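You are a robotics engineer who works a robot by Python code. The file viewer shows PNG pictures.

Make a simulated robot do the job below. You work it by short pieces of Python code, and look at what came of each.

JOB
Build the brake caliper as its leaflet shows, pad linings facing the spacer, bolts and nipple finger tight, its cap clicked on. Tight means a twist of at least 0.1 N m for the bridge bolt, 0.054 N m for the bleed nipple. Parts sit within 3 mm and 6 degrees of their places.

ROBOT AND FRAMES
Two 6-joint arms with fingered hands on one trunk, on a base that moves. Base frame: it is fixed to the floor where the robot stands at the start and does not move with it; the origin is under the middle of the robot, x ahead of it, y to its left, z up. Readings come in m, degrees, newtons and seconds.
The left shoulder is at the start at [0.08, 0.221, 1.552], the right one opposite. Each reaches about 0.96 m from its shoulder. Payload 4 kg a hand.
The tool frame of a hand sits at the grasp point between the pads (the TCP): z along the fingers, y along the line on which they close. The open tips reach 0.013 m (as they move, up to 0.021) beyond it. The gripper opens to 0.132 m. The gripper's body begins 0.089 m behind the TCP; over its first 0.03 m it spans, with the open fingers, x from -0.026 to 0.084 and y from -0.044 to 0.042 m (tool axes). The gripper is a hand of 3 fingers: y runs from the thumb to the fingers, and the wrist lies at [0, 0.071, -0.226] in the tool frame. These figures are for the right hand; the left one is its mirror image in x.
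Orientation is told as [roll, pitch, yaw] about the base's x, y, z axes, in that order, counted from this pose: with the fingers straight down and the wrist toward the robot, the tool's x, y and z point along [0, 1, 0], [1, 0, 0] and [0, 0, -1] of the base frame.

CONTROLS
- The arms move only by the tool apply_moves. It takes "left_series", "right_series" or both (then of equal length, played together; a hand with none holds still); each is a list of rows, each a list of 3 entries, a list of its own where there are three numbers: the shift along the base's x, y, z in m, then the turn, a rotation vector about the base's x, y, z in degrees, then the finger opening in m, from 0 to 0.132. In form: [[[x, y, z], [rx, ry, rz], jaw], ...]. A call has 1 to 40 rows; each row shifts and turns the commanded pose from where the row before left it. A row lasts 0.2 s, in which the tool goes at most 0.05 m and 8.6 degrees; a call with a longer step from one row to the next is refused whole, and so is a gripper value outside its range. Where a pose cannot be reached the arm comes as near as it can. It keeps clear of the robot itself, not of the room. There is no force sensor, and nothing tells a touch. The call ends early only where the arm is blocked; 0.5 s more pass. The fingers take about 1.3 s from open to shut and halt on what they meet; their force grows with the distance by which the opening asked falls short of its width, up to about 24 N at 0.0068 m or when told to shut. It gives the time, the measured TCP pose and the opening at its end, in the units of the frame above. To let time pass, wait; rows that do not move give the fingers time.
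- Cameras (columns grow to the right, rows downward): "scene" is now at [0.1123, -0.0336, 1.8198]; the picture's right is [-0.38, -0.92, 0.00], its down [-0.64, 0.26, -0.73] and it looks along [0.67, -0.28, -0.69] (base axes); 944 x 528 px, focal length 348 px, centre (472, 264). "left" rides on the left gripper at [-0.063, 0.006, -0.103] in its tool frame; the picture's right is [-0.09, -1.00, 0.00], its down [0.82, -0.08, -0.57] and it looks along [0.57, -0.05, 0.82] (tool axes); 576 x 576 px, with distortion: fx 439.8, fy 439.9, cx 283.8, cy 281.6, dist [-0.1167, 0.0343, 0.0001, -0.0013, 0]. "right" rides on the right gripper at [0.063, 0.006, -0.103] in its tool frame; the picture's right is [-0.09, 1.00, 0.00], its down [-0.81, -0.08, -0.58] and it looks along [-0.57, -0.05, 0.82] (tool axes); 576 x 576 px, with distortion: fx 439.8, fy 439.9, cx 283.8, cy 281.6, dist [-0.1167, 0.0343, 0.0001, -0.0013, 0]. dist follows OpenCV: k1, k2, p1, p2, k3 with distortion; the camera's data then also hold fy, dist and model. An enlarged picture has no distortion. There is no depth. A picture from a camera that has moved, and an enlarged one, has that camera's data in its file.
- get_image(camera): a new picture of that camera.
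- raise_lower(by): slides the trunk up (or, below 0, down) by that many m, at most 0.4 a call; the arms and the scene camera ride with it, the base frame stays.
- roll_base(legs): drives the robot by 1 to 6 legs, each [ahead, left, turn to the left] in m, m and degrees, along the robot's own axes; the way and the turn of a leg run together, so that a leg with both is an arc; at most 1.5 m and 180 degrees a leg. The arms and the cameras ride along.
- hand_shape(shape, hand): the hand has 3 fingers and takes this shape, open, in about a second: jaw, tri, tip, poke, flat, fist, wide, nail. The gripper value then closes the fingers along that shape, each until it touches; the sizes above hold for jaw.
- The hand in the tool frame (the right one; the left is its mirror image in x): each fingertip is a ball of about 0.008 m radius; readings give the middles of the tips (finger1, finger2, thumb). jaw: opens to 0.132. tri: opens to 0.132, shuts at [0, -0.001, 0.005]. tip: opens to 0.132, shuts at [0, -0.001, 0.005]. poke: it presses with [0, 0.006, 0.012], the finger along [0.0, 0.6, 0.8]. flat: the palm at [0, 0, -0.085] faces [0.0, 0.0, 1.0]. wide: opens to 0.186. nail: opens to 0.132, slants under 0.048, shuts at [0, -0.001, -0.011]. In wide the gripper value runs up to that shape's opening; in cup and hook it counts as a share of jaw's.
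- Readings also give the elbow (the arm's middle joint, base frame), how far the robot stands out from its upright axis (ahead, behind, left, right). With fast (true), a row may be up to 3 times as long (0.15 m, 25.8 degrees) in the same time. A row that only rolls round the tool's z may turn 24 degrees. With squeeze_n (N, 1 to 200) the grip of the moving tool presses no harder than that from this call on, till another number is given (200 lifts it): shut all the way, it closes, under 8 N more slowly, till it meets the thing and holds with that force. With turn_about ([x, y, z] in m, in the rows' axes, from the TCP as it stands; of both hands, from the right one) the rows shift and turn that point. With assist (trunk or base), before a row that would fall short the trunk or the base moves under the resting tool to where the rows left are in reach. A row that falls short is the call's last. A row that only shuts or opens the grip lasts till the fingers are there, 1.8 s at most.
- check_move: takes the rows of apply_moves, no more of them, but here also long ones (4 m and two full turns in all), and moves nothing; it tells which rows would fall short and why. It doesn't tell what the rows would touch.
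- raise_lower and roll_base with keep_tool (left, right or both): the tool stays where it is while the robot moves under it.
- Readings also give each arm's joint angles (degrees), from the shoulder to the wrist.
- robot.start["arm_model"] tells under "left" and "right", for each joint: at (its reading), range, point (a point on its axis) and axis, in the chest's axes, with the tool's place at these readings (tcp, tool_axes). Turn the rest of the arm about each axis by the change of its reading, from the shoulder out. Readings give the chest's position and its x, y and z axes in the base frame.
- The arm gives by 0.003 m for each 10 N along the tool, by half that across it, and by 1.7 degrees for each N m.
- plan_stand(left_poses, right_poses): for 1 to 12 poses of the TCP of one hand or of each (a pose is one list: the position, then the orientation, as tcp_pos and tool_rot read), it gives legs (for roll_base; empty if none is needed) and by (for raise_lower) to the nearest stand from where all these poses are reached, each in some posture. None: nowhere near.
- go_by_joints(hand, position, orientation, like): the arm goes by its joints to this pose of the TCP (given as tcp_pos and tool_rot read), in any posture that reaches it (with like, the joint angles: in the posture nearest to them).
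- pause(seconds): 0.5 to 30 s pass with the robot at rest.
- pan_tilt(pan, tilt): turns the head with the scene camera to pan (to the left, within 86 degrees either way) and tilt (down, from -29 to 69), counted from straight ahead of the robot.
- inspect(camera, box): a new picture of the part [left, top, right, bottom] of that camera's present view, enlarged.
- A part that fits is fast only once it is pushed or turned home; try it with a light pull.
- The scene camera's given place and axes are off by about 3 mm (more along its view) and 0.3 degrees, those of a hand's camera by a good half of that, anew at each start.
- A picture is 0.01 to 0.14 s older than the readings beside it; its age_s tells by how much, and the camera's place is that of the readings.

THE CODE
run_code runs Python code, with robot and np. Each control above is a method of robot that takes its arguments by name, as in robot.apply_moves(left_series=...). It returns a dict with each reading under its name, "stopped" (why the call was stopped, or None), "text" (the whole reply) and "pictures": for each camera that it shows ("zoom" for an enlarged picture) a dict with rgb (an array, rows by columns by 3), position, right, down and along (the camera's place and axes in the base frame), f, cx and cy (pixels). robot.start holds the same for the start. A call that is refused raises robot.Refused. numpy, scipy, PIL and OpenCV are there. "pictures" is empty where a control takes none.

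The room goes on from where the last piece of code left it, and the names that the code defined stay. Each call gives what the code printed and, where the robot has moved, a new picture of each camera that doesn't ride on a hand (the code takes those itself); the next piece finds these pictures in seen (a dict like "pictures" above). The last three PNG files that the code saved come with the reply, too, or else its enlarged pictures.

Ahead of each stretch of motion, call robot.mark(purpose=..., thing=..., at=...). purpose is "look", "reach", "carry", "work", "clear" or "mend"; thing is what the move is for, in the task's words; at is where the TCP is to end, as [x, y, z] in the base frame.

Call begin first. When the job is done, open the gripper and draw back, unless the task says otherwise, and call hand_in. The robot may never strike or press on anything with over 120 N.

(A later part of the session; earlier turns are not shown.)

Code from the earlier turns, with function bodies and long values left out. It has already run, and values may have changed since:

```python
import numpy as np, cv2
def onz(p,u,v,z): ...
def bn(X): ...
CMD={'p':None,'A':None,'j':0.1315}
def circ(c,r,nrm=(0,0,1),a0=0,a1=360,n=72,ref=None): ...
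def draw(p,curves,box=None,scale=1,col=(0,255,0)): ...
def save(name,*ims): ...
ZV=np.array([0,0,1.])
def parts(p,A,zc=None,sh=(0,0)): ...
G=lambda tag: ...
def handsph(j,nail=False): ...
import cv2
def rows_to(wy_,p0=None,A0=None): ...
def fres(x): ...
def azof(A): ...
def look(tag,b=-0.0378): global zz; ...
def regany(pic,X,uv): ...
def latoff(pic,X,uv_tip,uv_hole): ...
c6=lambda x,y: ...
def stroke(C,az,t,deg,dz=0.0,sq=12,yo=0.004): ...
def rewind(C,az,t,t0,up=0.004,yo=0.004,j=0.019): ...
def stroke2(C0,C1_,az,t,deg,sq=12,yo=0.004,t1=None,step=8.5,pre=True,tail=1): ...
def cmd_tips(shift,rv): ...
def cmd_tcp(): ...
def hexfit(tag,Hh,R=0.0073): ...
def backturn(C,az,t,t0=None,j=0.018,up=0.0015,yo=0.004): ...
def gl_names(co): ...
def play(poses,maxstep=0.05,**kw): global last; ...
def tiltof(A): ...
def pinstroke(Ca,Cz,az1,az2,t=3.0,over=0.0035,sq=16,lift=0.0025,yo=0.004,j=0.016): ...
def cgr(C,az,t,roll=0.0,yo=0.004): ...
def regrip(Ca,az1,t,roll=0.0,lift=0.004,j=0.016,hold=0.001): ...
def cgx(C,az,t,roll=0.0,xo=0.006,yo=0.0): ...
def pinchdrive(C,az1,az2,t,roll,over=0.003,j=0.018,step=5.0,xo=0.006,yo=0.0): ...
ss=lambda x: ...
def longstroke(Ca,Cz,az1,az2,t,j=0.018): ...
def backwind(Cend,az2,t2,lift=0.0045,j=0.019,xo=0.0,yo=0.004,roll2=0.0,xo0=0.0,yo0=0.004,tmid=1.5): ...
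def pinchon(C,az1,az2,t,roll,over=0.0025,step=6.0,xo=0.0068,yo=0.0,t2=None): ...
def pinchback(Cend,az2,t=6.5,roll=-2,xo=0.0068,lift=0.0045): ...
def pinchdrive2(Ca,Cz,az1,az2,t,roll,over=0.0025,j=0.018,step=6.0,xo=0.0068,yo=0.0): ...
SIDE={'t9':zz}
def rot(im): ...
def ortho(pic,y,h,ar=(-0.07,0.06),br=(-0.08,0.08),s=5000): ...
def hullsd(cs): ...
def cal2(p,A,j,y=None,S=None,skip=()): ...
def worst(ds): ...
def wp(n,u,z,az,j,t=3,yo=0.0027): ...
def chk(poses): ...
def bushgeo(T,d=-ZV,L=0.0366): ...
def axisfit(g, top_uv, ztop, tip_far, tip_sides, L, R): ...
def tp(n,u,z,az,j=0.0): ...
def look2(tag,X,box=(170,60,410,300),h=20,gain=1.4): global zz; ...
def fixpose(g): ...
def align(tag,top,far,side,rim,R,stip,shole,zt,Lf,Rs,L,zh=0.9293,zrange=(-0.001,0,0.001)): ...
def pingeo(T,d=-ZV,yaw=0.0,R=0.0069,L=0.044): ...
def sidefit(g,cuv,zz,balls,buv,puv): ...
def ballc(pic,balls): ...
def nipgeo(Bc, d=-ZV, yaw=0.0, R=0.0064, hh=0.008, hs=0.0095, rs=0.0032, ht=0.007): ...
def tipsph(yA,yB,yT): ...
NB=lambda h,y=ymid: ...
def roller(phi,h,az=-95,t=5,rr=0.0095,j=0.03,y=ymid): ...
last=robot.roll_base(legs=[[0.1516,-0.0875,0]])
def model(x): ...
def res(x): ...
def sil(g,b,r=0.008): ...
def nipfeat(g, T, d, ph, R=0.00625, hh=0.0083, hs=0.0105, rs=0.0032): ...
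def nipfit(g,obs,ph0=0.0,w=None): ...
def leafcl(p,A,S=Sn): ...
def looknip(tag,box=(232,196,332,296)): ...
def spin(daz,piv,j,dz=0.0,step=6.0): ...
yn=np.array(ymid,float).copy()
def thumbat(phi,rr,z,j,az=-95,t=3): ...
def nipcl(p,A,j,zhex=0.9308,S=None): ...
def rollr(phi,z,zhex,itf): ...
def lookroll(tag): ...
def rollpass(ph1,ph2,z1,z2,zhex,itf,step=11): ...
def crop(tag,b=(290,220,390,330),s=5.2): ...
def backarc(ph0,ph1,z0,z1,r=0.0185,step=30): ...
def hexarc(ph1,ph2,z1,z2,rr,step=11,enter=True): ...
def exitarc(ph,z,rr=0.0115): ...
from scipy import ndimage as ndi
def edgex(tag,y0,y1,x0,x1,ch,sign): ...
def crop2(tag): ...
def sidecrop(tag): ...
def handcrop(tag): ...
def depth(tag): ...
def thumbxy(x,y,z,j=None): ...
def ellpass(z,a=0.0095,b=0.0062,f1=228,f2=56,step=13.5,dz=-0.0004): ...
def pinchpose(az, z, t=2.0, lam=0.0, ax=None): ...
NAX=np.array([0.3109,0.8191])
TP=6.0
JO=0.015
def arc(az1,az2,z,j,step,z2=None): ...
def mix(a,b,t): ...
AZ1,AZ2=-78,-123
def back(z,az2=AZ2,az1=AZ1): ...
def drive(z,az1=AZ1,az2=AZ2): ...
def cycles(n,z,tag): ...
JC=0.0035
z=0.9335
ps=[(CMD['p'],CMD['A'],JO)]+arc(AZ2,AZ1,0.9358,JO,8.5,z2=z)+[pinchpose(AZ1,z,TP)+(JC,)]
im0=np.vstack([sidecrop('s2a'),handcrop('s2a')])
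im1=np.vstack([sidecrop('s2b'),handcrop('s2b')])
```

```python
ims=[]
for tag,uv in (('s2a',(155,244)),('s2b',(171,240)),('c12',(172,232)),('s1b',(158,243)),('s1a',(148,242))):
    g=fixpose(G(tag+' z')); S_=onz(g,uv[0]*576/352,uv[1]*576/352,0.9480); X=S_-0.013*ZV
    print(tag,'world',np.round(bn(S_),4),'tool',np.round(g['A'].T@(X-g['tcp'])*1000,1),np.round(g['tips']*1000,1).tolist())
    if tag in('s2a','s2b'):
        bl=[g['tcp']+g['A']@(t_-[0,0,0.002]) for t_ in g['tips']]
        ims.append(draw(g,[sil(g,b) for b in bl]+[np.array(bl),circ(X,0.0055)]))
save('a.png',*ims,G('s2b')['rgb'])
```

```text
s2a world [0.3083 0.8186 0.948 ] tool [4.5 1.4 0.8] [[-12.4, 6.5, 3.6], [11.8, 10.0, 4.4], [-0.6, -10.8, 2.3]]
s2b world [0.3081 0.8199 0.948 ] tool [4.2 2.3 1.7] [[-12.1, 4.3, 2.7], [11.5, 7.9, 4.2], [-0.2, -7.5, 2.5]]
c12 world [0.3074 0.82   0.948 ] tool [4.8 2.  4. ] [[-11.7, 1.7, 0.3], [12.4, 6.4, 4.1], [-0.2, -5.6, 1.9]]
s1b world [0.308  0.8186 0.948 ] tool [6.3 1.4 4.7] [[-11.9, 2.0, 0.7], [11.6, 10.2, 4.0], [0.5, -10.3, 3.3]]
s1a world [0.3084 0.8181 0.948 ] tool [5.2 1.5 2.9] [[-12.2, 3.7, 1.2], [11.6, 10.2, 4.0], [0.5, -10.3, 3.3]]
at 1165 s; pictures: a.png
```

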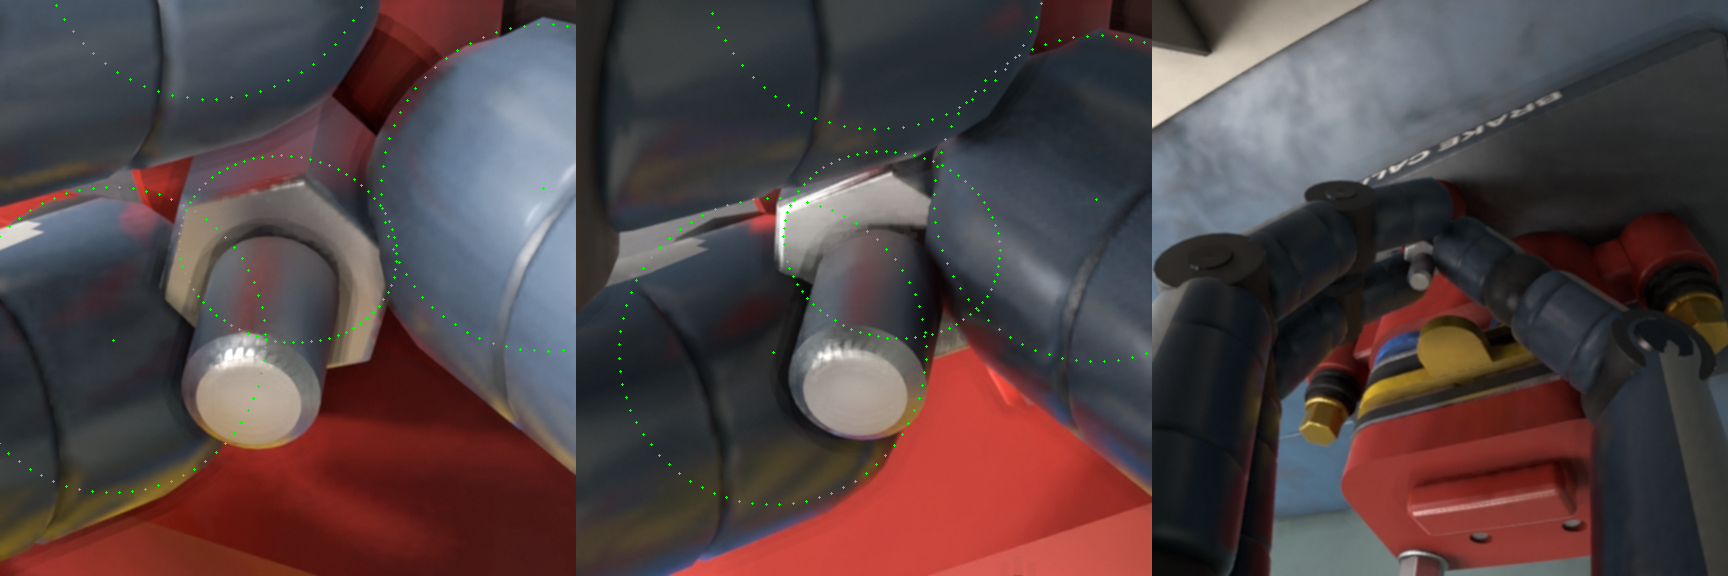

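```python
def ppose(az,z):
    k=(az-AZ1)/(AZ2-AZ1); off=np.array([-0.0011,-0.0013])*(1-k)+np.array([-0.0019,-0.0002])*k
    return pinchpose(az,z,3.5+2.5*k,ax=NAX+off)
def arc(az1,az2,z,j,step,z2=None):
    z2=z if z2 is None else z2
    m=int(np.ceil(abs(az1-az2)/step))+1; w=np.ones(m); w[0]=w[-1]=0.5
    return [ppose(az1+(az2-az1)*u_,z+(z2-z)*u_)+(j,) for u_ in np.cumsum(w)/w.sum()]
def back(z): return [(CMD['p'],CMD['A'],JO)]+arc(AZ2,AZ1,z,JO,8.4)+[ppose(AZ1,z)+(JC,)]
def drive(z): return arc(AZ1,AZ2,z,JC,8.0)
print([(int(parts(p,A)['fore']*1000),int(parts(p,A)['D']*1000)) for p,A,j in drive(z)])
cycles(3,0.9335,'c2')
```

```text
[(27, 711), (21, 707), (17, 704), (14, 703), (12, 702), (11, 702), (10, 702)]
t 1170.6 stopped None | tcp [0.3065 0.8214 0.9358] rot [-0.1, -6.3, -163.4] open 0.0045 tips [[-0.0128, 0.0093, 0.0035], [0.0116, 0.0094, 0.0051], [0.0003, -0.0091, 0.0037]] q [106.6, 37.8, 0.0, 35.3, -9.0, -40.1, -164.3] chest z 1.5789 {}
   err mm [ 2.7 -0.9 -0.2]
t 1175.7 stopped None | tcp [0.3058 0.8227 0.938 ] rot [-0.1, -5.9, -163.5] open 0.0033 tips [[-0.0122, 0.0057, 0.004], [0.0115, 0.0084, 0.0057], [0.0002, -0.0068, 0.0026]] q [106.6, 37.4, 0.0, 36.2, -9.1, -40.2, -164.4] chest z 1.5789 {}
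   err mm [2.  0.5 2. ]
t 1180.6 stopped None | tcp [0.3043 0.8233 0.937 ] rot [-0.2, -6.2, -163.2] open 0.0044 tips [[-0.012, 0.0071, 0.0039], [0.0124, 0.0098, 0.0052], [-0.0001, -0.009, 0.0029]] q [106.7, 37.6, 0.0, 35.8, -9.4, -40.3, -164.0] chest z 1.5789 {}
   err mm [0.5 1.  1. ]
at 1181 s; pictures: scene, a.png
```

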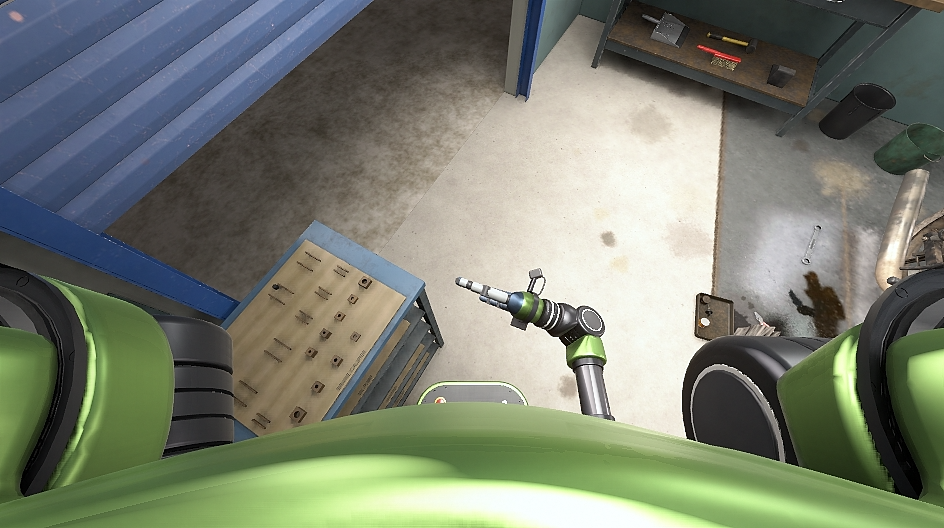

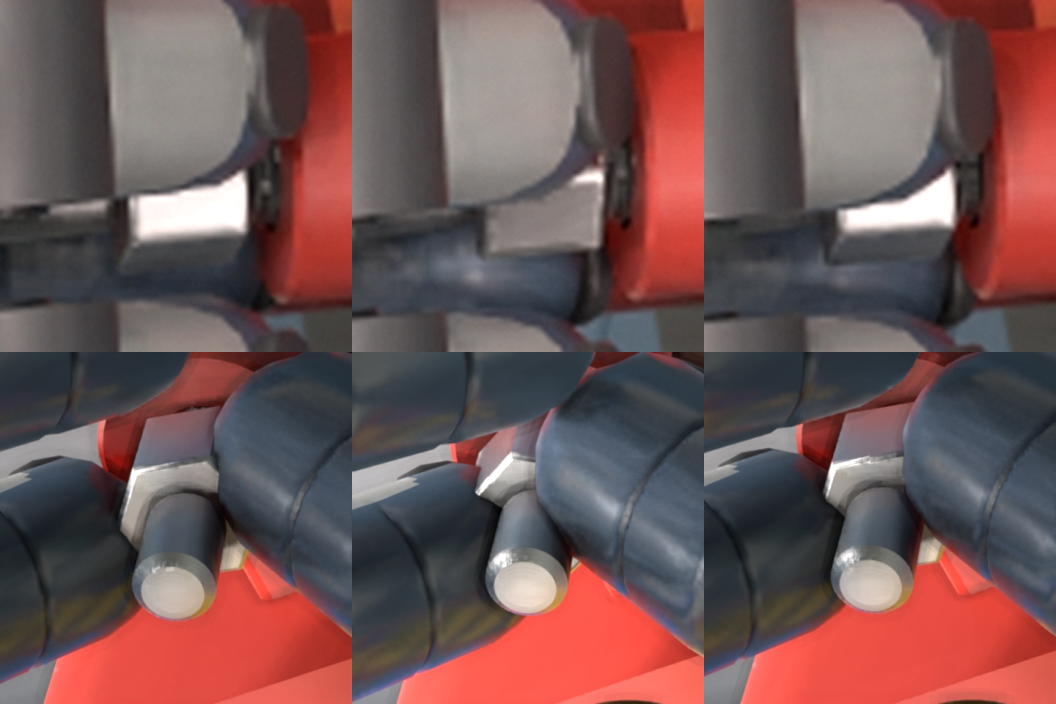

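```python
print(np.round(bn(CMD['p']),4),azof(CMD['A']),CMD['j'],last['time'])
z=0.9335; ims=[]
def lk(tag): ims.append(np.vstack([sidecrop(tag),handcrop(tag)]))
play([(CMD['p'],CMD['A'],JO)]); lk('d0')
play(arc(AZ2,AZ1,z,JO,8.4)); lk('d1')
play([ppose(AZ1,z)+(JC,)]); lk('d2')
play(arc(AZ1,-100,z,JC,8.0)); lk('d3')
play(arc(-100,AZ2,z,JC,8.0)); lk('d4')
save('a.png',*ims)
```

```text
[0.3038 0.8222 0.936 ] -123.00000000000001 0.0035 1180.6
t 1182.2 stopped None | tcp [0.3062 0.8219 0.9366] rot [-0.2, -6.3, -163.2] open 0.0141 tips [[-0.0119, 0.0149, 0.0047], [0.0118, 0.0153, 0.0058], [0.0001, -0.0168, 0.0041]] q [106.6, 37.6, 0.0, 35.6, -9.3, -40.2, -163.9] chest z 1.5786 {}
   err mm [ 2.4 -0.3  0.6]
t 1184.3 stopped None | tcp [0.3041 0.817  0.9372] rot [-0.2, -3.4, -118.5] open 0.0135 tips [[-0.0119, 0.0149, 0.0047], [0.0117, 0.0148, 0.006], [0.0, -0.0163, 0.0038]] q [102.6, 42.6, 0.0, 25.8, -39.0, -54.9, -101.2] chest z 1.5786 {}
   err mm [0.3 0.7 1.2]
t 1185.4 stopped None | tcp [0.3031 0.8178 0.936 ] rot [-0.2, -3.4, -118.5] open 0.0088 tips [[-0.0119, 0.007, 0.0023], [0.0123, 0.0103, 0.0049], [-0.0004, -0.0107, 0.0038]] q [102.6, 42.7, 0.0, 25.7, -39.0, -54.8, -101.3] chest z 1.5789 {}
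   err mm [-0.6  1.4 -0. ]
t 1186.8 stopped None | tcp [0.3049 0.8202 0.9367] rot [-0.1, -4.8, -140.5] open 0.0075 tips [[-0.0117, 0.0052, 0.0017], [0.0123, 0.009, 0.0034], [-0.0006, -0.0096, 0.0019]] q [104.7, 38.0, 0.0, 34.7, -27.6, -46.3, -130.1] chest z 1.5789 {}
   err mm [1.6 0.9 0.7]
t 1188.3 stopped None | tcp [0.3042 0.8223 0.9377] rot [0.0, -5.9, -163.5] open 0.0026 tips [[-0.0128, 0.008, 0.0054], [0.0126, 0.0086, 0.0042], [-0.0002, -0.0068, 0.0024]] q [106.7, 37.3, 0.0, 36.3, -9.1, -40.2, -164.4] chest z 1.5796 {}
   err mm [0.4 0.  1.7]
at 1188 s; pictures: scene, a.png
```

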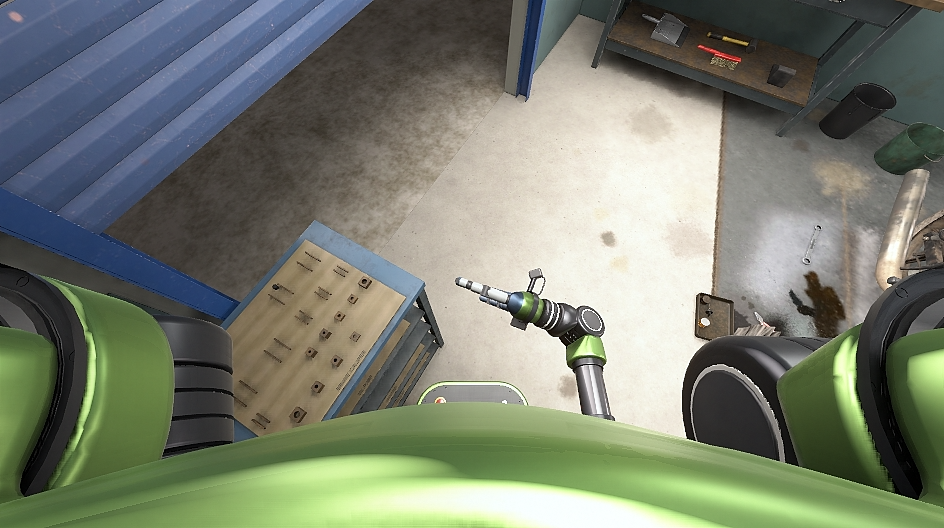

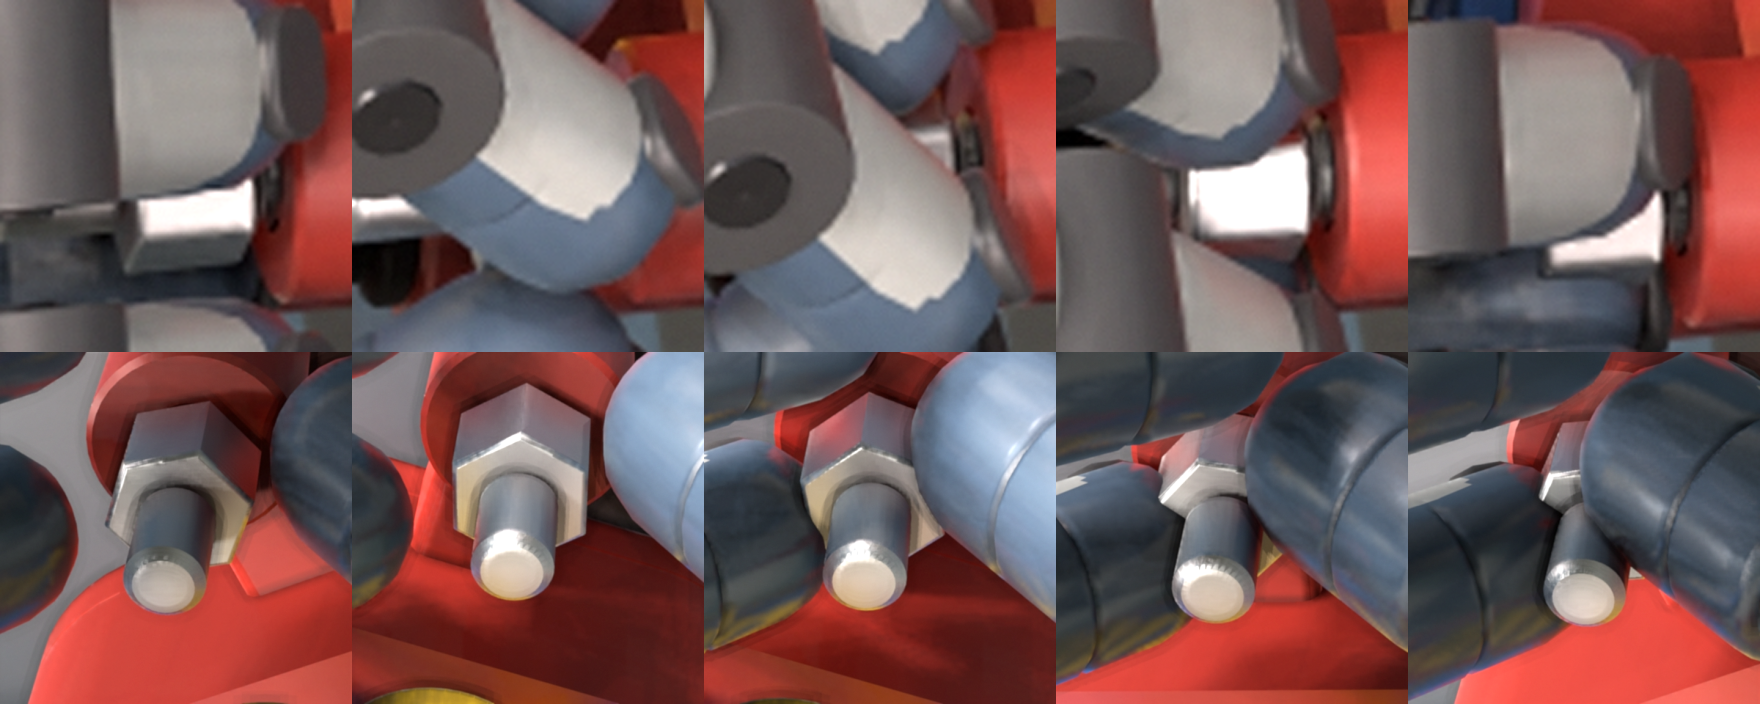

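```python
z=0.9305; ims=[]
yl=yn.copy(); yl[2]-=0.002
print(worst([cal2(p,A,j,yl,skip=('boss',)) for p,A,j in arc(AZ2,AZ1,z,JO,8.4)+drive(z)]),[int(parts(p,A)['fore']*1000) for p,A,j in drive(z)],[int(parts(p,A)['D']*1000) for p,A,j in drive(z)])
play([(CMD['p'],CMD['A'],JO)]+arc(AZ2,AZ1,0.9335,JO,8.4,z2=z)+[ppose(AZ1,z)+(JC,)]); lk('e2')
play(arc(AZ1,-100,z,JC,8.0)); lk('e3')
play(arc(-100,AZ2,z,JC,8.0)); lk('e4')
save('a.png',*ims)
```

```text
web 1.9 house 2.0 [29, 22, 18, 14, 12, 11, 10] [714, 711, 708, 707, 706, 706, 706]
t 1192.1 stopped None | tcp [0.3044 0.8181 0.9351] rot [0.1, -3.6, -118.5] open 0.0064 tips [[-0.0118, 0.0066, 0.0037], [0.0127, 0.0079, 0.0048], [-0.0003, -0.0098, 0.0038]] q [102.7, 43.9, 0.0, 23.0, -39.4, -53.4, -100.2] chest z 1.5796 {}
   err mm [0.7 1.8 2.1]
t 1193.6 stopped None | tcp [0.3028 0.8198 0.9342] rot [0.0, -4.7, -140.4] open 0.0049 tips [[-0.0119, 0.0047, 0.0041], [0.0127, 0.0101, 0.0058], [-0.0003, -0.0098, 0.0038]] q [104.6, 38.2, 0.0, 33.9, -28.0, -45.6, -129.4] chest z 1.5796 {}
   err mm [-0.5  0.4  1.2]
t 1195.1 stopped None | tcp [0.3049 0.8217 0.9346] rot [0.0, -5.8, -163.3] open 0.0038 tips [[-0.0119, 0.0047, 0.0041], [0.0122, 0.0092, 0.0046], [-0.0003, -0.0098, 0.0038]] q [106.6, 37.8, 0.0, 34.8, -9.5, -39.2, -163.9] chest z 1.5796 {}
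   err mm [ 1.1 -0.5  1.6]
at 1195 s; pictures: scene, a.png
```

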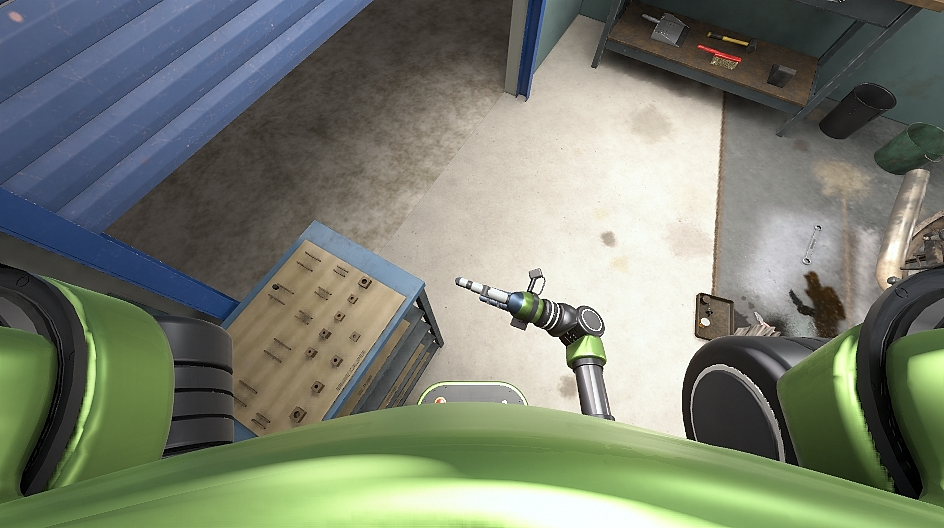

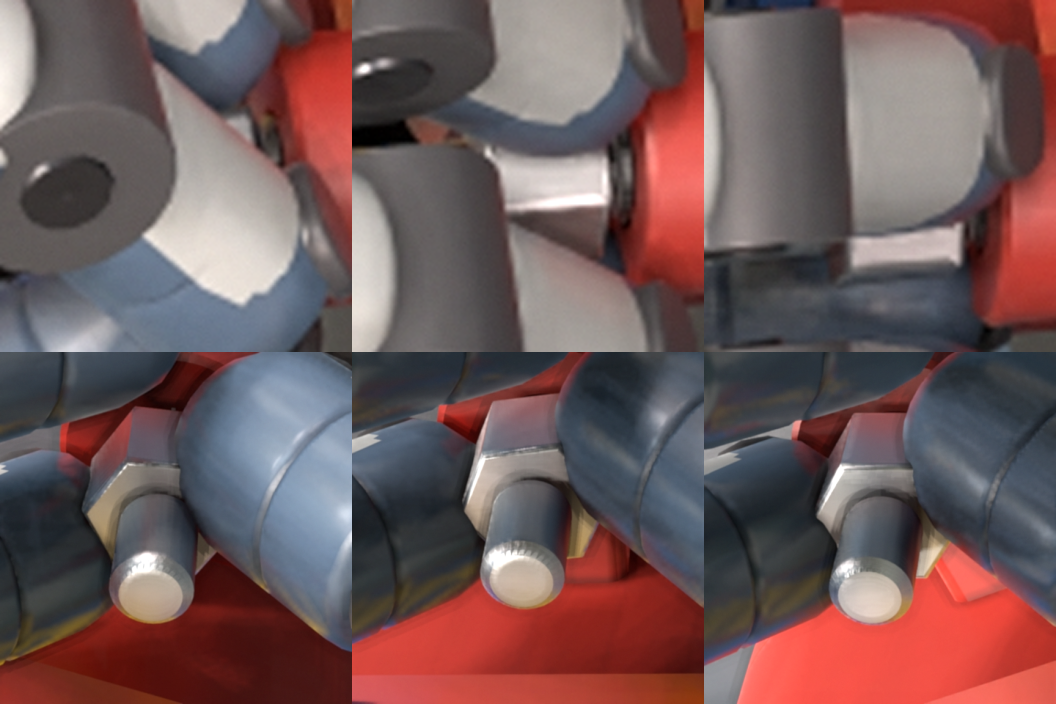

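```python
cycles(3,0.9303,'c3')
```

```text
t 1200.2 stopped None | tcp [0.3047 0.8226 0.9352] rot [-0.4, -5.8, -163.4] open 0.0051 tips [[-0.0116, 0.0067, 0.0038], [0.0119, 0.0096, 0.005], [0.0002, -0.0092, 0.0034]] q [106.6, 37.9, 0.0, 34.7, -9.7, -39.4, -163.8] chest z 1.5796 {}
   err mm [0.9 0.3 2.4]
t 1205.1 stopped None | tcp [0.3043 0.8238 0.9353] rot [-0.3, -5.8, -163.5] open 0.0058 tips [[-0.0123, 0.0052, 0.0029], [0.0119, 0.0096, 0.005], [0.0002, -0.0092, 0.0034]] q [106.7, 37.9, 0.0, 34.6, -9.6, -39.2, -164.1] chest z 1.5796 {}
   err mm [0.5 1.6 2.5]
t 1210.0 stopped None | tcp [0.3052 0.8233 0.9356] rot [-0.2, -5.7, -163.5] open 0.0045 tips [[-0.0123, 0.0059, 0.0027], [0.0119, 0.0096, 0.005], [0.0002, -0.0092, 0.0034]] q [106.6, 37.6, 0.0, 35.3, -9.5, -39.3, -164.0] chest z 1.5796 {}
   err mm [1.4 1.  2.8]
at 1210 s; pictures: scene, a.png
```

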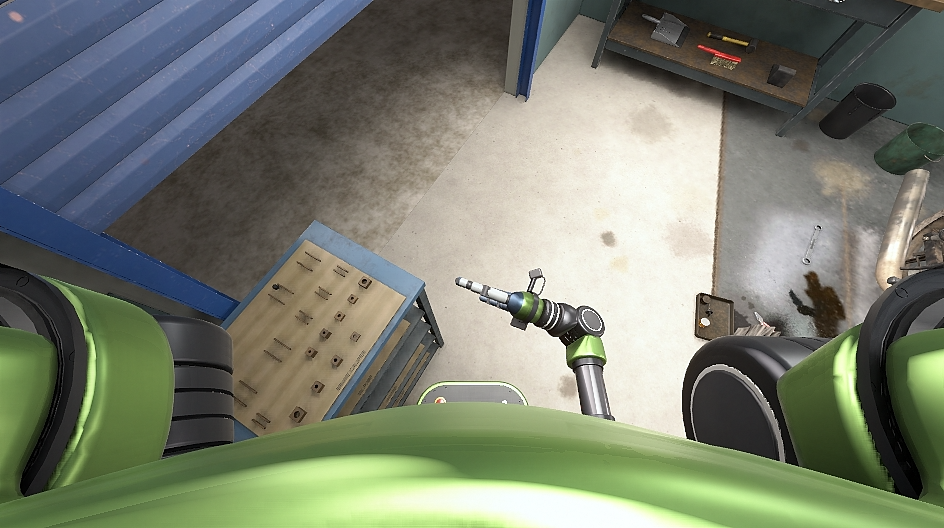

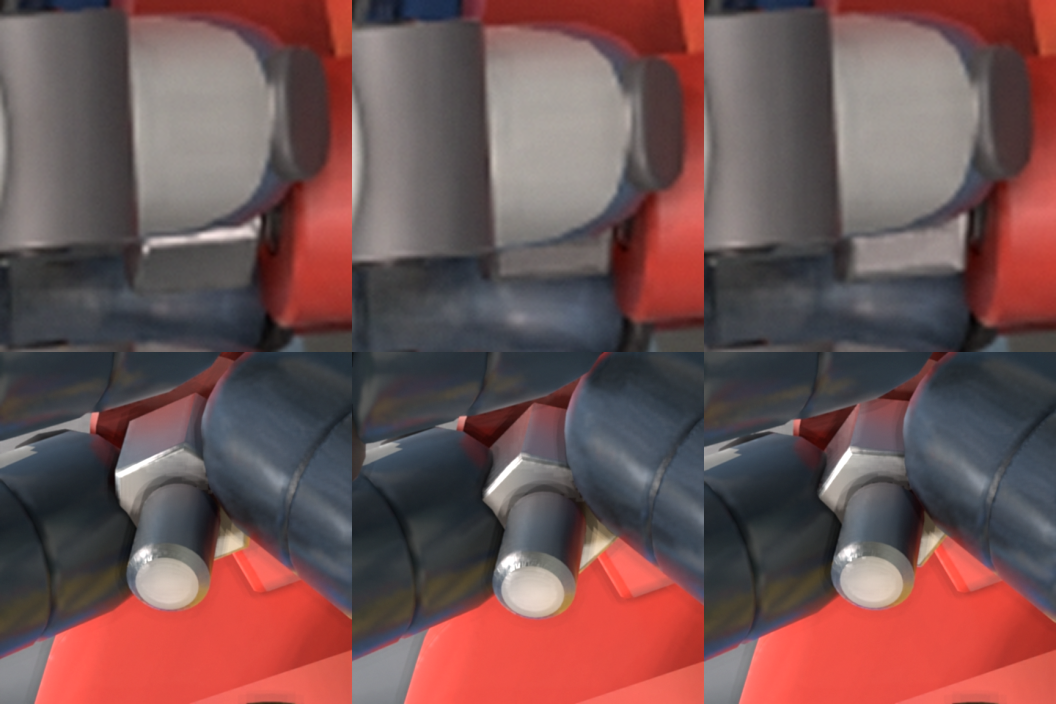

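```python
cycles(3,0.9303,'c4')
```

```text
t 1215.0 stopped None | tcp [0.304  0.8237 0.9355] rot [-0.2, -5.7, -163.6] open 0.0045 tips [[-0.0115, 0.0069, 0.0043], [0.0119, 0.0096, 0.005], [0.0002, -0.0092, 0.0034]] q [106.6, 37.6, 0.0, 35.2, -9.5, -39.3, -164.1] chest z 1.5796 {}
   err mm [0.2 1.5 2.7]
t 1220.1 stopped None | tcp [0.3042 0.8238 0.9356] rot [-0.4, -5.8, -163.5] open 0.0046 tips [[-0.0118, 0.0046, 0.003], [0.0119, 0.0096, 0.005], [0.0002, -0.0092, 0.0034]] q [106.5, 38.1, 0.0, 34.3, -9.8, -39.2, -163.8] chest z 1.5796 {}
   err mm [0.4 1.6 2.8]
t 1225.1 stopped None | tcp [0.305  0.8221 0.9348] rot [-0.3, -5.8, -163.4] open 0.0064 tips [[-0.0119, 0.0056, 0.0028], [0.0122, 0.0106, 0.0045], [-0.0003, -0.0079, 0.0024]] q [106.6, 37.9, 0.0, 34.7, -9.8, -39.2, -163.8] chest z 1.5796 {}
   err mm [ 1.2 -0.2  2. ]
at 1225 s; pictures: scene, a.png
```

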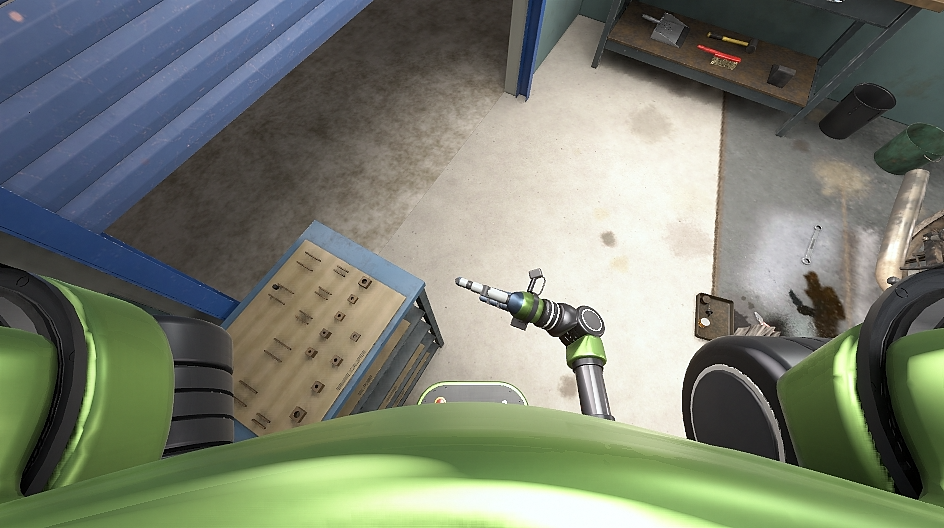

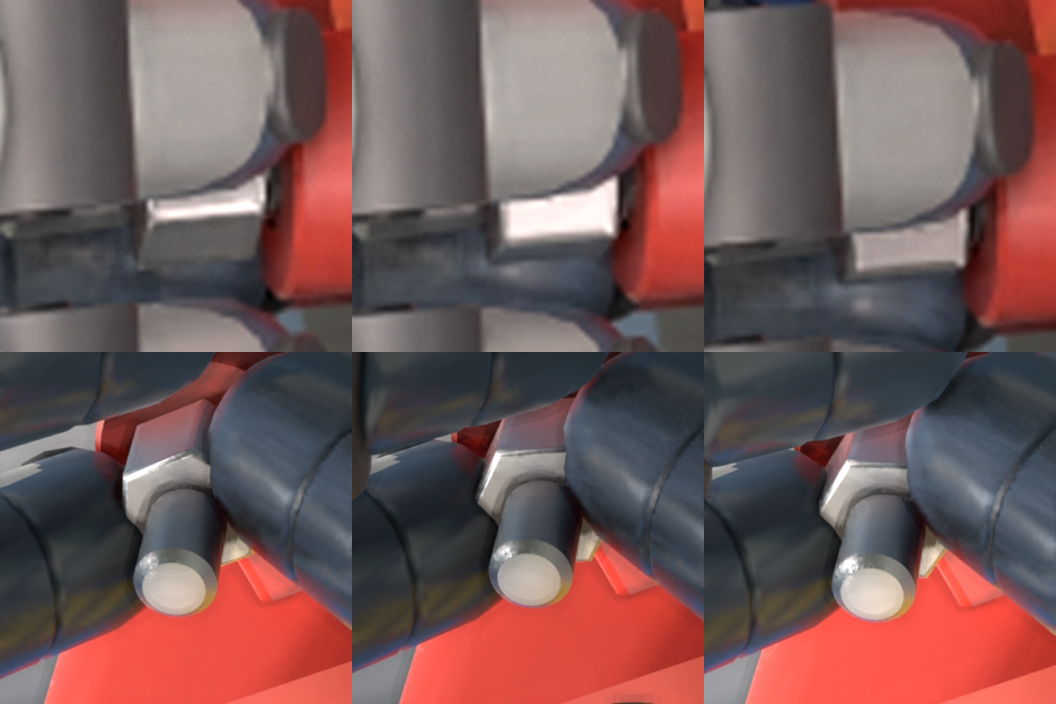

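```python
z=0.9303; ims=[]
play([(CMD['p'],CMD['A'],JO)]+arc(AZ2,AZ1,z,JO,8.4)); lk('f1')
JC=0.0
play([ppose(AZ1,z)+(JC,)],squeeze_n=16); lk('f2')
play(arc(AZ1,-100,z,JC,8.0)); lk('f3')
play(arc(-100,AZ2,z,JC,8.0)); lk('f4')
play([(CMD['p'],CMD['A'],JO)]); lk('f5')
save('a.png',*ims)
```

```text
t 1228.6 stopped None | tcp [0.3041 0.8173 0.9332] rot [0.3, -3.3, -118.4] open 0.0152 tips [[-0.0118, 0.0155, 0.0051], [0.0118, 0.0161, 0.0065], [0.0004, -0.0174, 0.0039]] q [102.7, 43.1, 0.0, 24.1, -39.5, -53.7, -100.1] chest z 1.5795 {}
   err mm [0.3 0.9 0.4]
t 1229.6 stopped None | tcp [0.3038 0.8172 0.9332] rot [0.3, -3.3, -118.4] open 0.0083 tips [[-0.0121, 0.0074, 0.0041], [0.0121, 0.0115, 0.005], [-0.0003, -0.0161, 0.0046]] q [102.7, 42.9, 0.0, 24.6, -39.4, -53.8, -100.4] chest z 1.5795 {}
   err mm [0.  0.8 0.4]
t 1231.0 stopped None | tcp [0.3034 0.8187 0.9339] rot [-0.1, -4.6, -140.4] open 0.0058 tips [[-0.0118, 0.003, 0.003], [0.012, 0.009, 0.0051], [-0.0004, -0.0116, 0.0033]] q [104.6, 37.9, 0.0, 34.3, -28.0, -45.8, -129.5] chest z 1.5795 {}
   err mm [ 0.1 -0.6  1.1]
t 1232.3 stopped None | tcp [0.3047 0.8227 0.9359] rot [-0.1, -6.0, -163.6] open 0.0037 tips [[-0.0115, -0.0004, 0.0018], [0.012, 0.009, 0.0051], [-0.0003, -0.0095, 0.0029]] q [106.7, 37.8, 0.0, 34.9, -9.1, -39.4, -164.4] chest z 1.5781 {}
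   err mm [0.9 0.5 3.1]
t 1233.8 stopped None | tcp [0.3052 0.8208 0.9335] rot [-0.1, -6.1, -163.5] open 0.0143 tips [[-0.0124, 0.0149, 0.0049], [0.0121, 0.0155, 0.0055], [-0.0002, -0.0166, 0.005]] q [106.7, 37.6, 0.0, 34.9, -9.2, -39.3, -164.2] chest z 1.579 {}
   err mm [ 1.4 -1.5  0.7]
at 1234 s; pictures: scene, a.png
```

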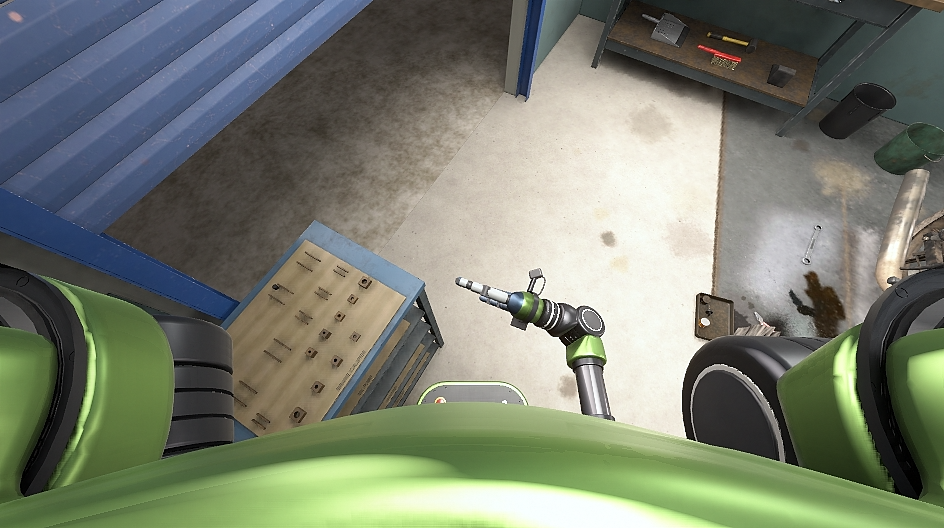

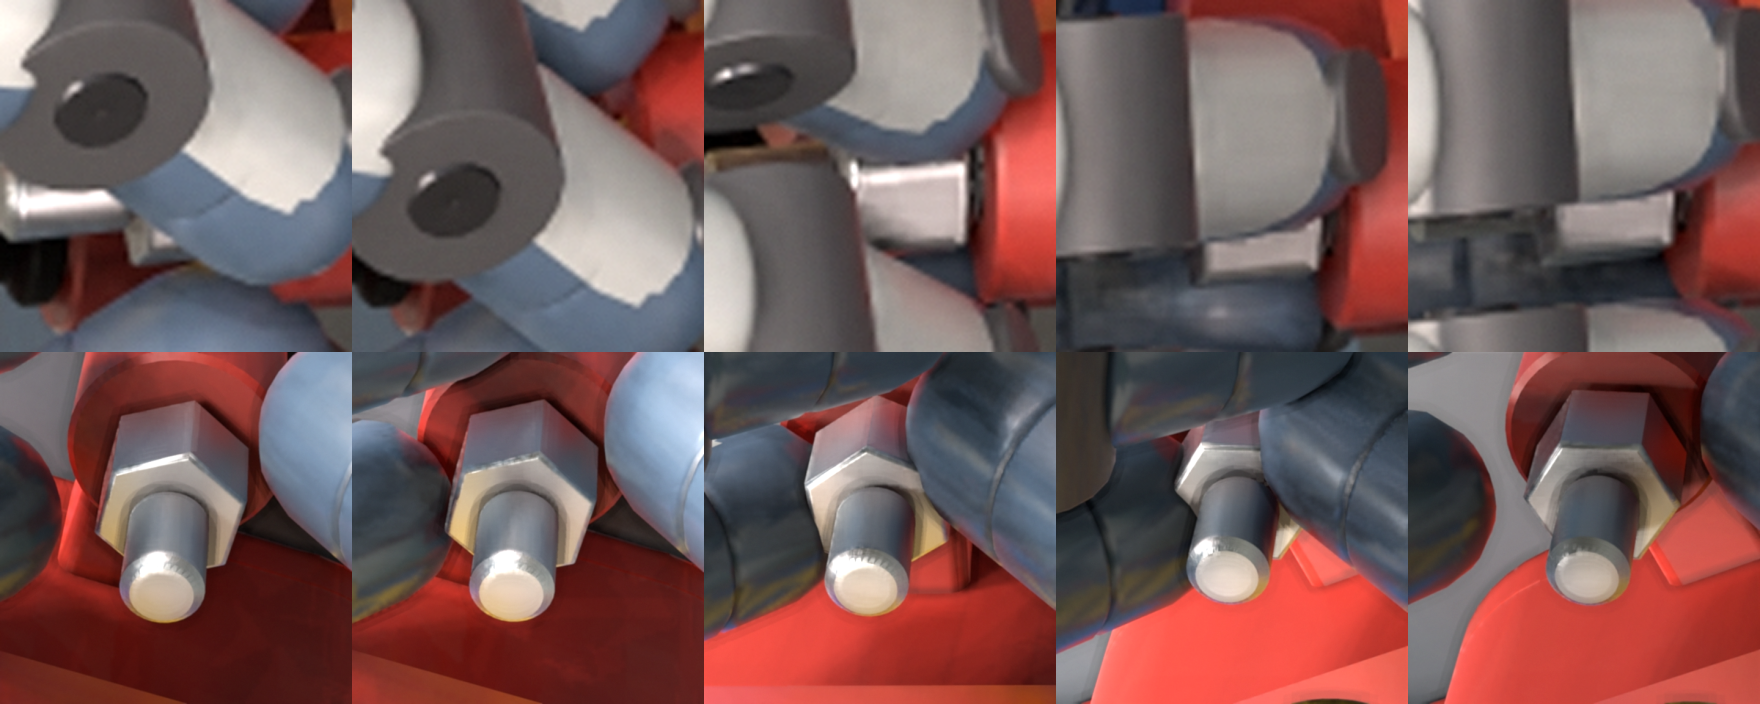

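```python
Sc=tipsph(0.002,0.0095,-0.0095); So=handsph(0.014)
for az in (-60,-64,-68,-72,-76,-123,-127,-131,-135):
    out=[]
    for t,lam in (((3,0),(3,3),(3,6),(3,9),(6,6),(6,9)) if az>-100 else ((6,0),(6,2),(8,0),(8,2),(10,2),(10,4))):
        p,A=pinchpose(az,0.932,t,lam); o=parts(p,A)
        cs=[cal2(p,A,0,yl,S=S,skip=('boss','web')) for S in (Sc,So)]
        out.append('(%d,%d) %4.1f %4.1f %s/%2.0f/%3.0f'%(t,lam,min(cs[0].values())*1000,min(cs[1].values())*1000,min(cs[1],key=cs[1].get)[:3],min(o['fore'],o['wr'],leafcl(p,A)[0])*1000,o['D']*1000) if o else 'x')
    print(az,' | '.join(out))
```

```text
-60 x | x | (3,6) -3.8 -4.1 bri/30/713 | (3,9) -1.9 -2.5 hou/21/706 | (6,6) -2.9 -3.4 bri/28/713 | (6,9) -1.3 -2.2 hou/18/706
-64 x | (3,3) -2.9 -3.1 bri/38/718 | (3,6) -1.0 -1.7 hou/24/710 | (3,9)  0.5 -1.8 hou/16/703 | (6,6) -0.5 -1.5 hou/24/710 | (6,9)  0.7 -1.5 hou/14/703
-68 x | (3,3) -0.3 -0.9 hou/31/715 | (3,6)  1.0 -0.9 hou/19/707 | (3,9)  1.1 -1.0 hou/11/699 | (6,6)  1.2 -0.7 hou/20/708 | (6,9)  1.2 -0.7 hou/10/700
-72 (3,0)  0.3 -0.1 hou/45/720 | (3,3)  1.6 -0.1 hou/26/712 | (3,6)  1.6 -0.1 hou/15/704 | (3,9)  1.6 -0.1 hou/ 7/696 | (6,6)  1.7  0.1 hou/16/705 | (6,9)  1.7  0.1 hou/ 7/697
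-76 (3,0)  2.1  0.8 hou/37/717 | (3,3)  2.1  0.8 hou/22/709 | (3,6)  2.1  0.8 hou/11/701 | (3,9)  2.1  0.8 hou/ 3/693 | (6,6)  2.3  1.0 hou/13/703 | (6,9)  2.3  1.0 hou/ 4/695
-123 (6,0)  0.7  1.2 bri/12/706 | (6,2)  1.8  2.1 bri/ 6/703 | (8,0)  0.9  1.5 bri/19/712 | (8,2)  1.9  2.4 bri/12/708 | (10,2)  2.0  2.6 bri/19/714 | (10,4)  2.9  3.5 bri/12/711
-127 (6,0) -2.6 -2.2 bri/11/706 | (6,2) -1.5 -1.2 bri/ 6/703 | (8,0) -2.5 -2.0 bri/18/712 | (8,2) -1.5 -1.1 bri/12/709 | (10,2) -1.4 -0.9 bri/19/715 | (10,4) -0.5  0.0 bri/12/712
-131 (6,0) -6.0 -5.7 bri/10/706 | (6,2) -4.9 -4.7 bri/ 5/704 | (8,0) -5.9 -5.5 bri/17/712 | (8,2) -4.9 -4.5 bri/12/709 | (10,2) -4.8 -4.4 bri/19/715 | (10,4) -3.9 -3.5 bri/13/713
-135 (6,0) -9.3 -9.2 bri/10/706 | (6,2) -8.2 -8.1 bri/ 5/704 | (8,0) -9.3 -9.0 bri/17/712 | (8,2) -8.3 -8.0 bri/11/710 | (10,2) -8.3 -7.9 bri/19/716 | (10,4) -7.3 -7.0 bri/13/714
at 1234 s; pictures: none, as the robot has not moved
```

```python
AZ1,AZ2=-70,-123; JO=0.014; JC=0.0
def ppose(az,z):
    k=(az-AZ1)/(AZ2-AZ1); off=np.array([-0.0008,-0.0010])*(1-k)+np.array([-0.0016,-0.0002])*k
    return pinchpose(az,z,3.0+3.0*k,5.0*max(0,1-k/0.45),ax=NAX+off)
ZO,ZC=0.9325,0.9308
def back(): return [(CMD['p']+0.001*ZV,CMD['A'],JO)]+arc(AZ2,AZ1,0.933,JO,8.0,z2=ZO)+[ppose(AZ1,ZO)+(JC,)]
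def drive(step=8.0): return [ppose(AZ1-3,ZC)+(JC,)]+arc(AZ1-3,AZ2,ZC,JC,step)
bk=arc(AZ2,AZ1,0.933,JO,8.0,z2=ZO)
print([worst([cal2(p,A,j,yl,skip=('boss','web'))]).split(' ')[1] for p,A,j in bk],[(int(parts(p,A)['fore']*1000),int(parts(p,A)['D']*1000)) for p,A,j in drive()])
print([round(float(np.linalg.norm(r_[1])),1) for r_ in rows_to(bk+drive())])
ims=[]
play(bk+[ppose(AZ1,ZO)+(JC,)],squeeze_n=24); lk('g2')
play(drive()); lk('g4')
save('a.png',*ims)
```

```text
['5.3', '10.3', '9.6', '7.4', '5.2', '3.2', '1.3', '0.4'] [(18, 706), (17, 706), (17, 706), (18, 708), (17, 707), (14, 705), (12, 705), (10, 705), (10, 705)]
[3.8, 7.6, 7.6, 7.6, 7.7, 7.8, 7.8, 3.9, 3.1, 3.7, 7.4, 7.4, 7.2, 7.2, 7.2, 7.2, 3.6]
t 1237.1 stopped None | tcp [0.3035 0.8165 0.9357] rot [4.4, -0.8, -110.5] open 0.0024 tips [[-0.0123, -0.0007, 0.0007], [0.0119, 0.0104, 0.0046], [0.0003, -0.0093, 0.0026]] q [102.0, 37.5, 0.0, 34.4, -41.2, -59.0, -92.4] chest z 1.579 {}
   err mm [-0.7  0.8  1.2]
t 1239.6 stopped None | tcp [0.3041 0.8223 0.9364] rot [0.0, -5.8, -163.1] open 0.0022 tips [[-0.0122, -0.003, -0.0006], [0.0119, 0.0104, 0.0046], [-0.0002, -0.0089, 0.0026]] q [106.7, 37.4, 0.0, 35.8, -9.4, -39.7, -163.8] chest z 1.5792 {}
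   err mm [0.  0.1 3.1]
at 1240 s; pictures: scene, a.png
```

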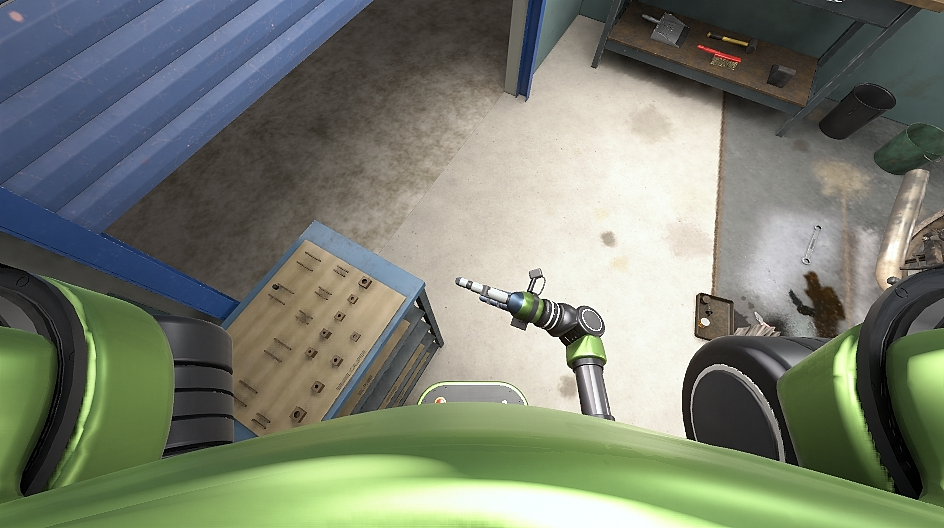

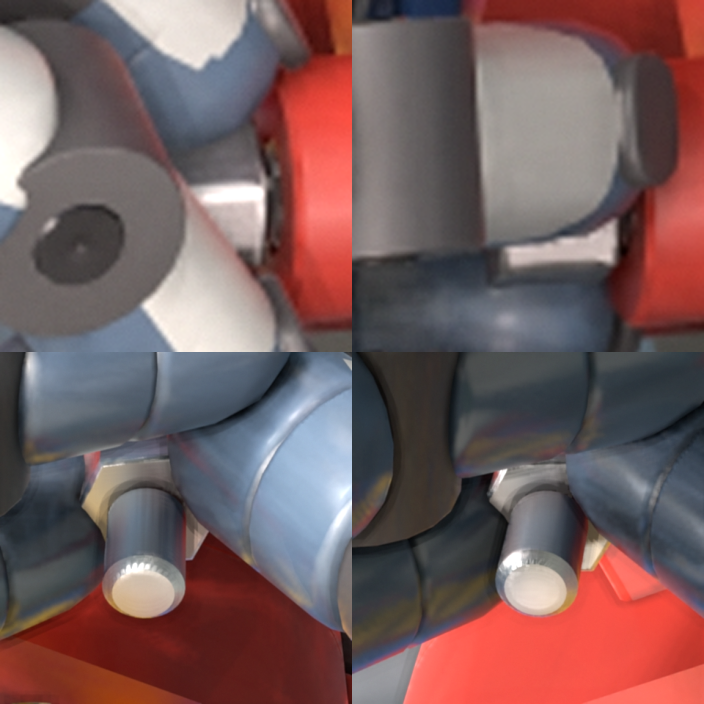

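```python
def bossref(tag):
    im=SIDE[tag]['rgb'].astype(float); v=im[...,0]-im[...,1]
    pr=v[:,400:430].mean(1); d=-np.gradient(ndi.gaussian_filter1d(pr,1.0)); y=300+int(d[300:345].argmax()); s=slice(y-2,y+3); yb=float((np.arange(576)[s]*d[s]).sum()/d[s].sum())
    y0=int(round(yb))-60
    return yb,edgex(tag,y0-10,y0+10,480,505,'rg',-1)
def crop3(tag):
    yb,xb=bossref(tag); M=np.float32([[6,0,-6*(xb-493+270)],[0,6,-6*(yb-328+262)]])
    im=cv2.warpAffine(np.clip(SIDE[tag]['rgb']*1.4,0,255).astype(np.uint8),M,(600,400),flags=cv2.INTER_CUBIC)
    im[:,[120,420]]=[0,255,0]; cv2.putText(im,tag,(10,30),0,1,(255,255,0),2); return im
tg=['e4','c32','c41','c42','f4','g4']
print([(t,np.round(bossref(t),1).tolist()) for t in tg])
save('a.png',np.vstack([crop3(t) for t in tg[:3]]),np.vstack([crop3(t) for t in tg[3:]]))
```

```text
[('e4', [336.0, 503.1]), ('c32', [336.8, 502.2]), ('c41', [325.0, 502.6]), ('c42', [336.0, 502.1]), ('f4', [337.1, 502.3]), ('g4', [337.0, 502.1])]
at 1240 s; pictures: a.png
```

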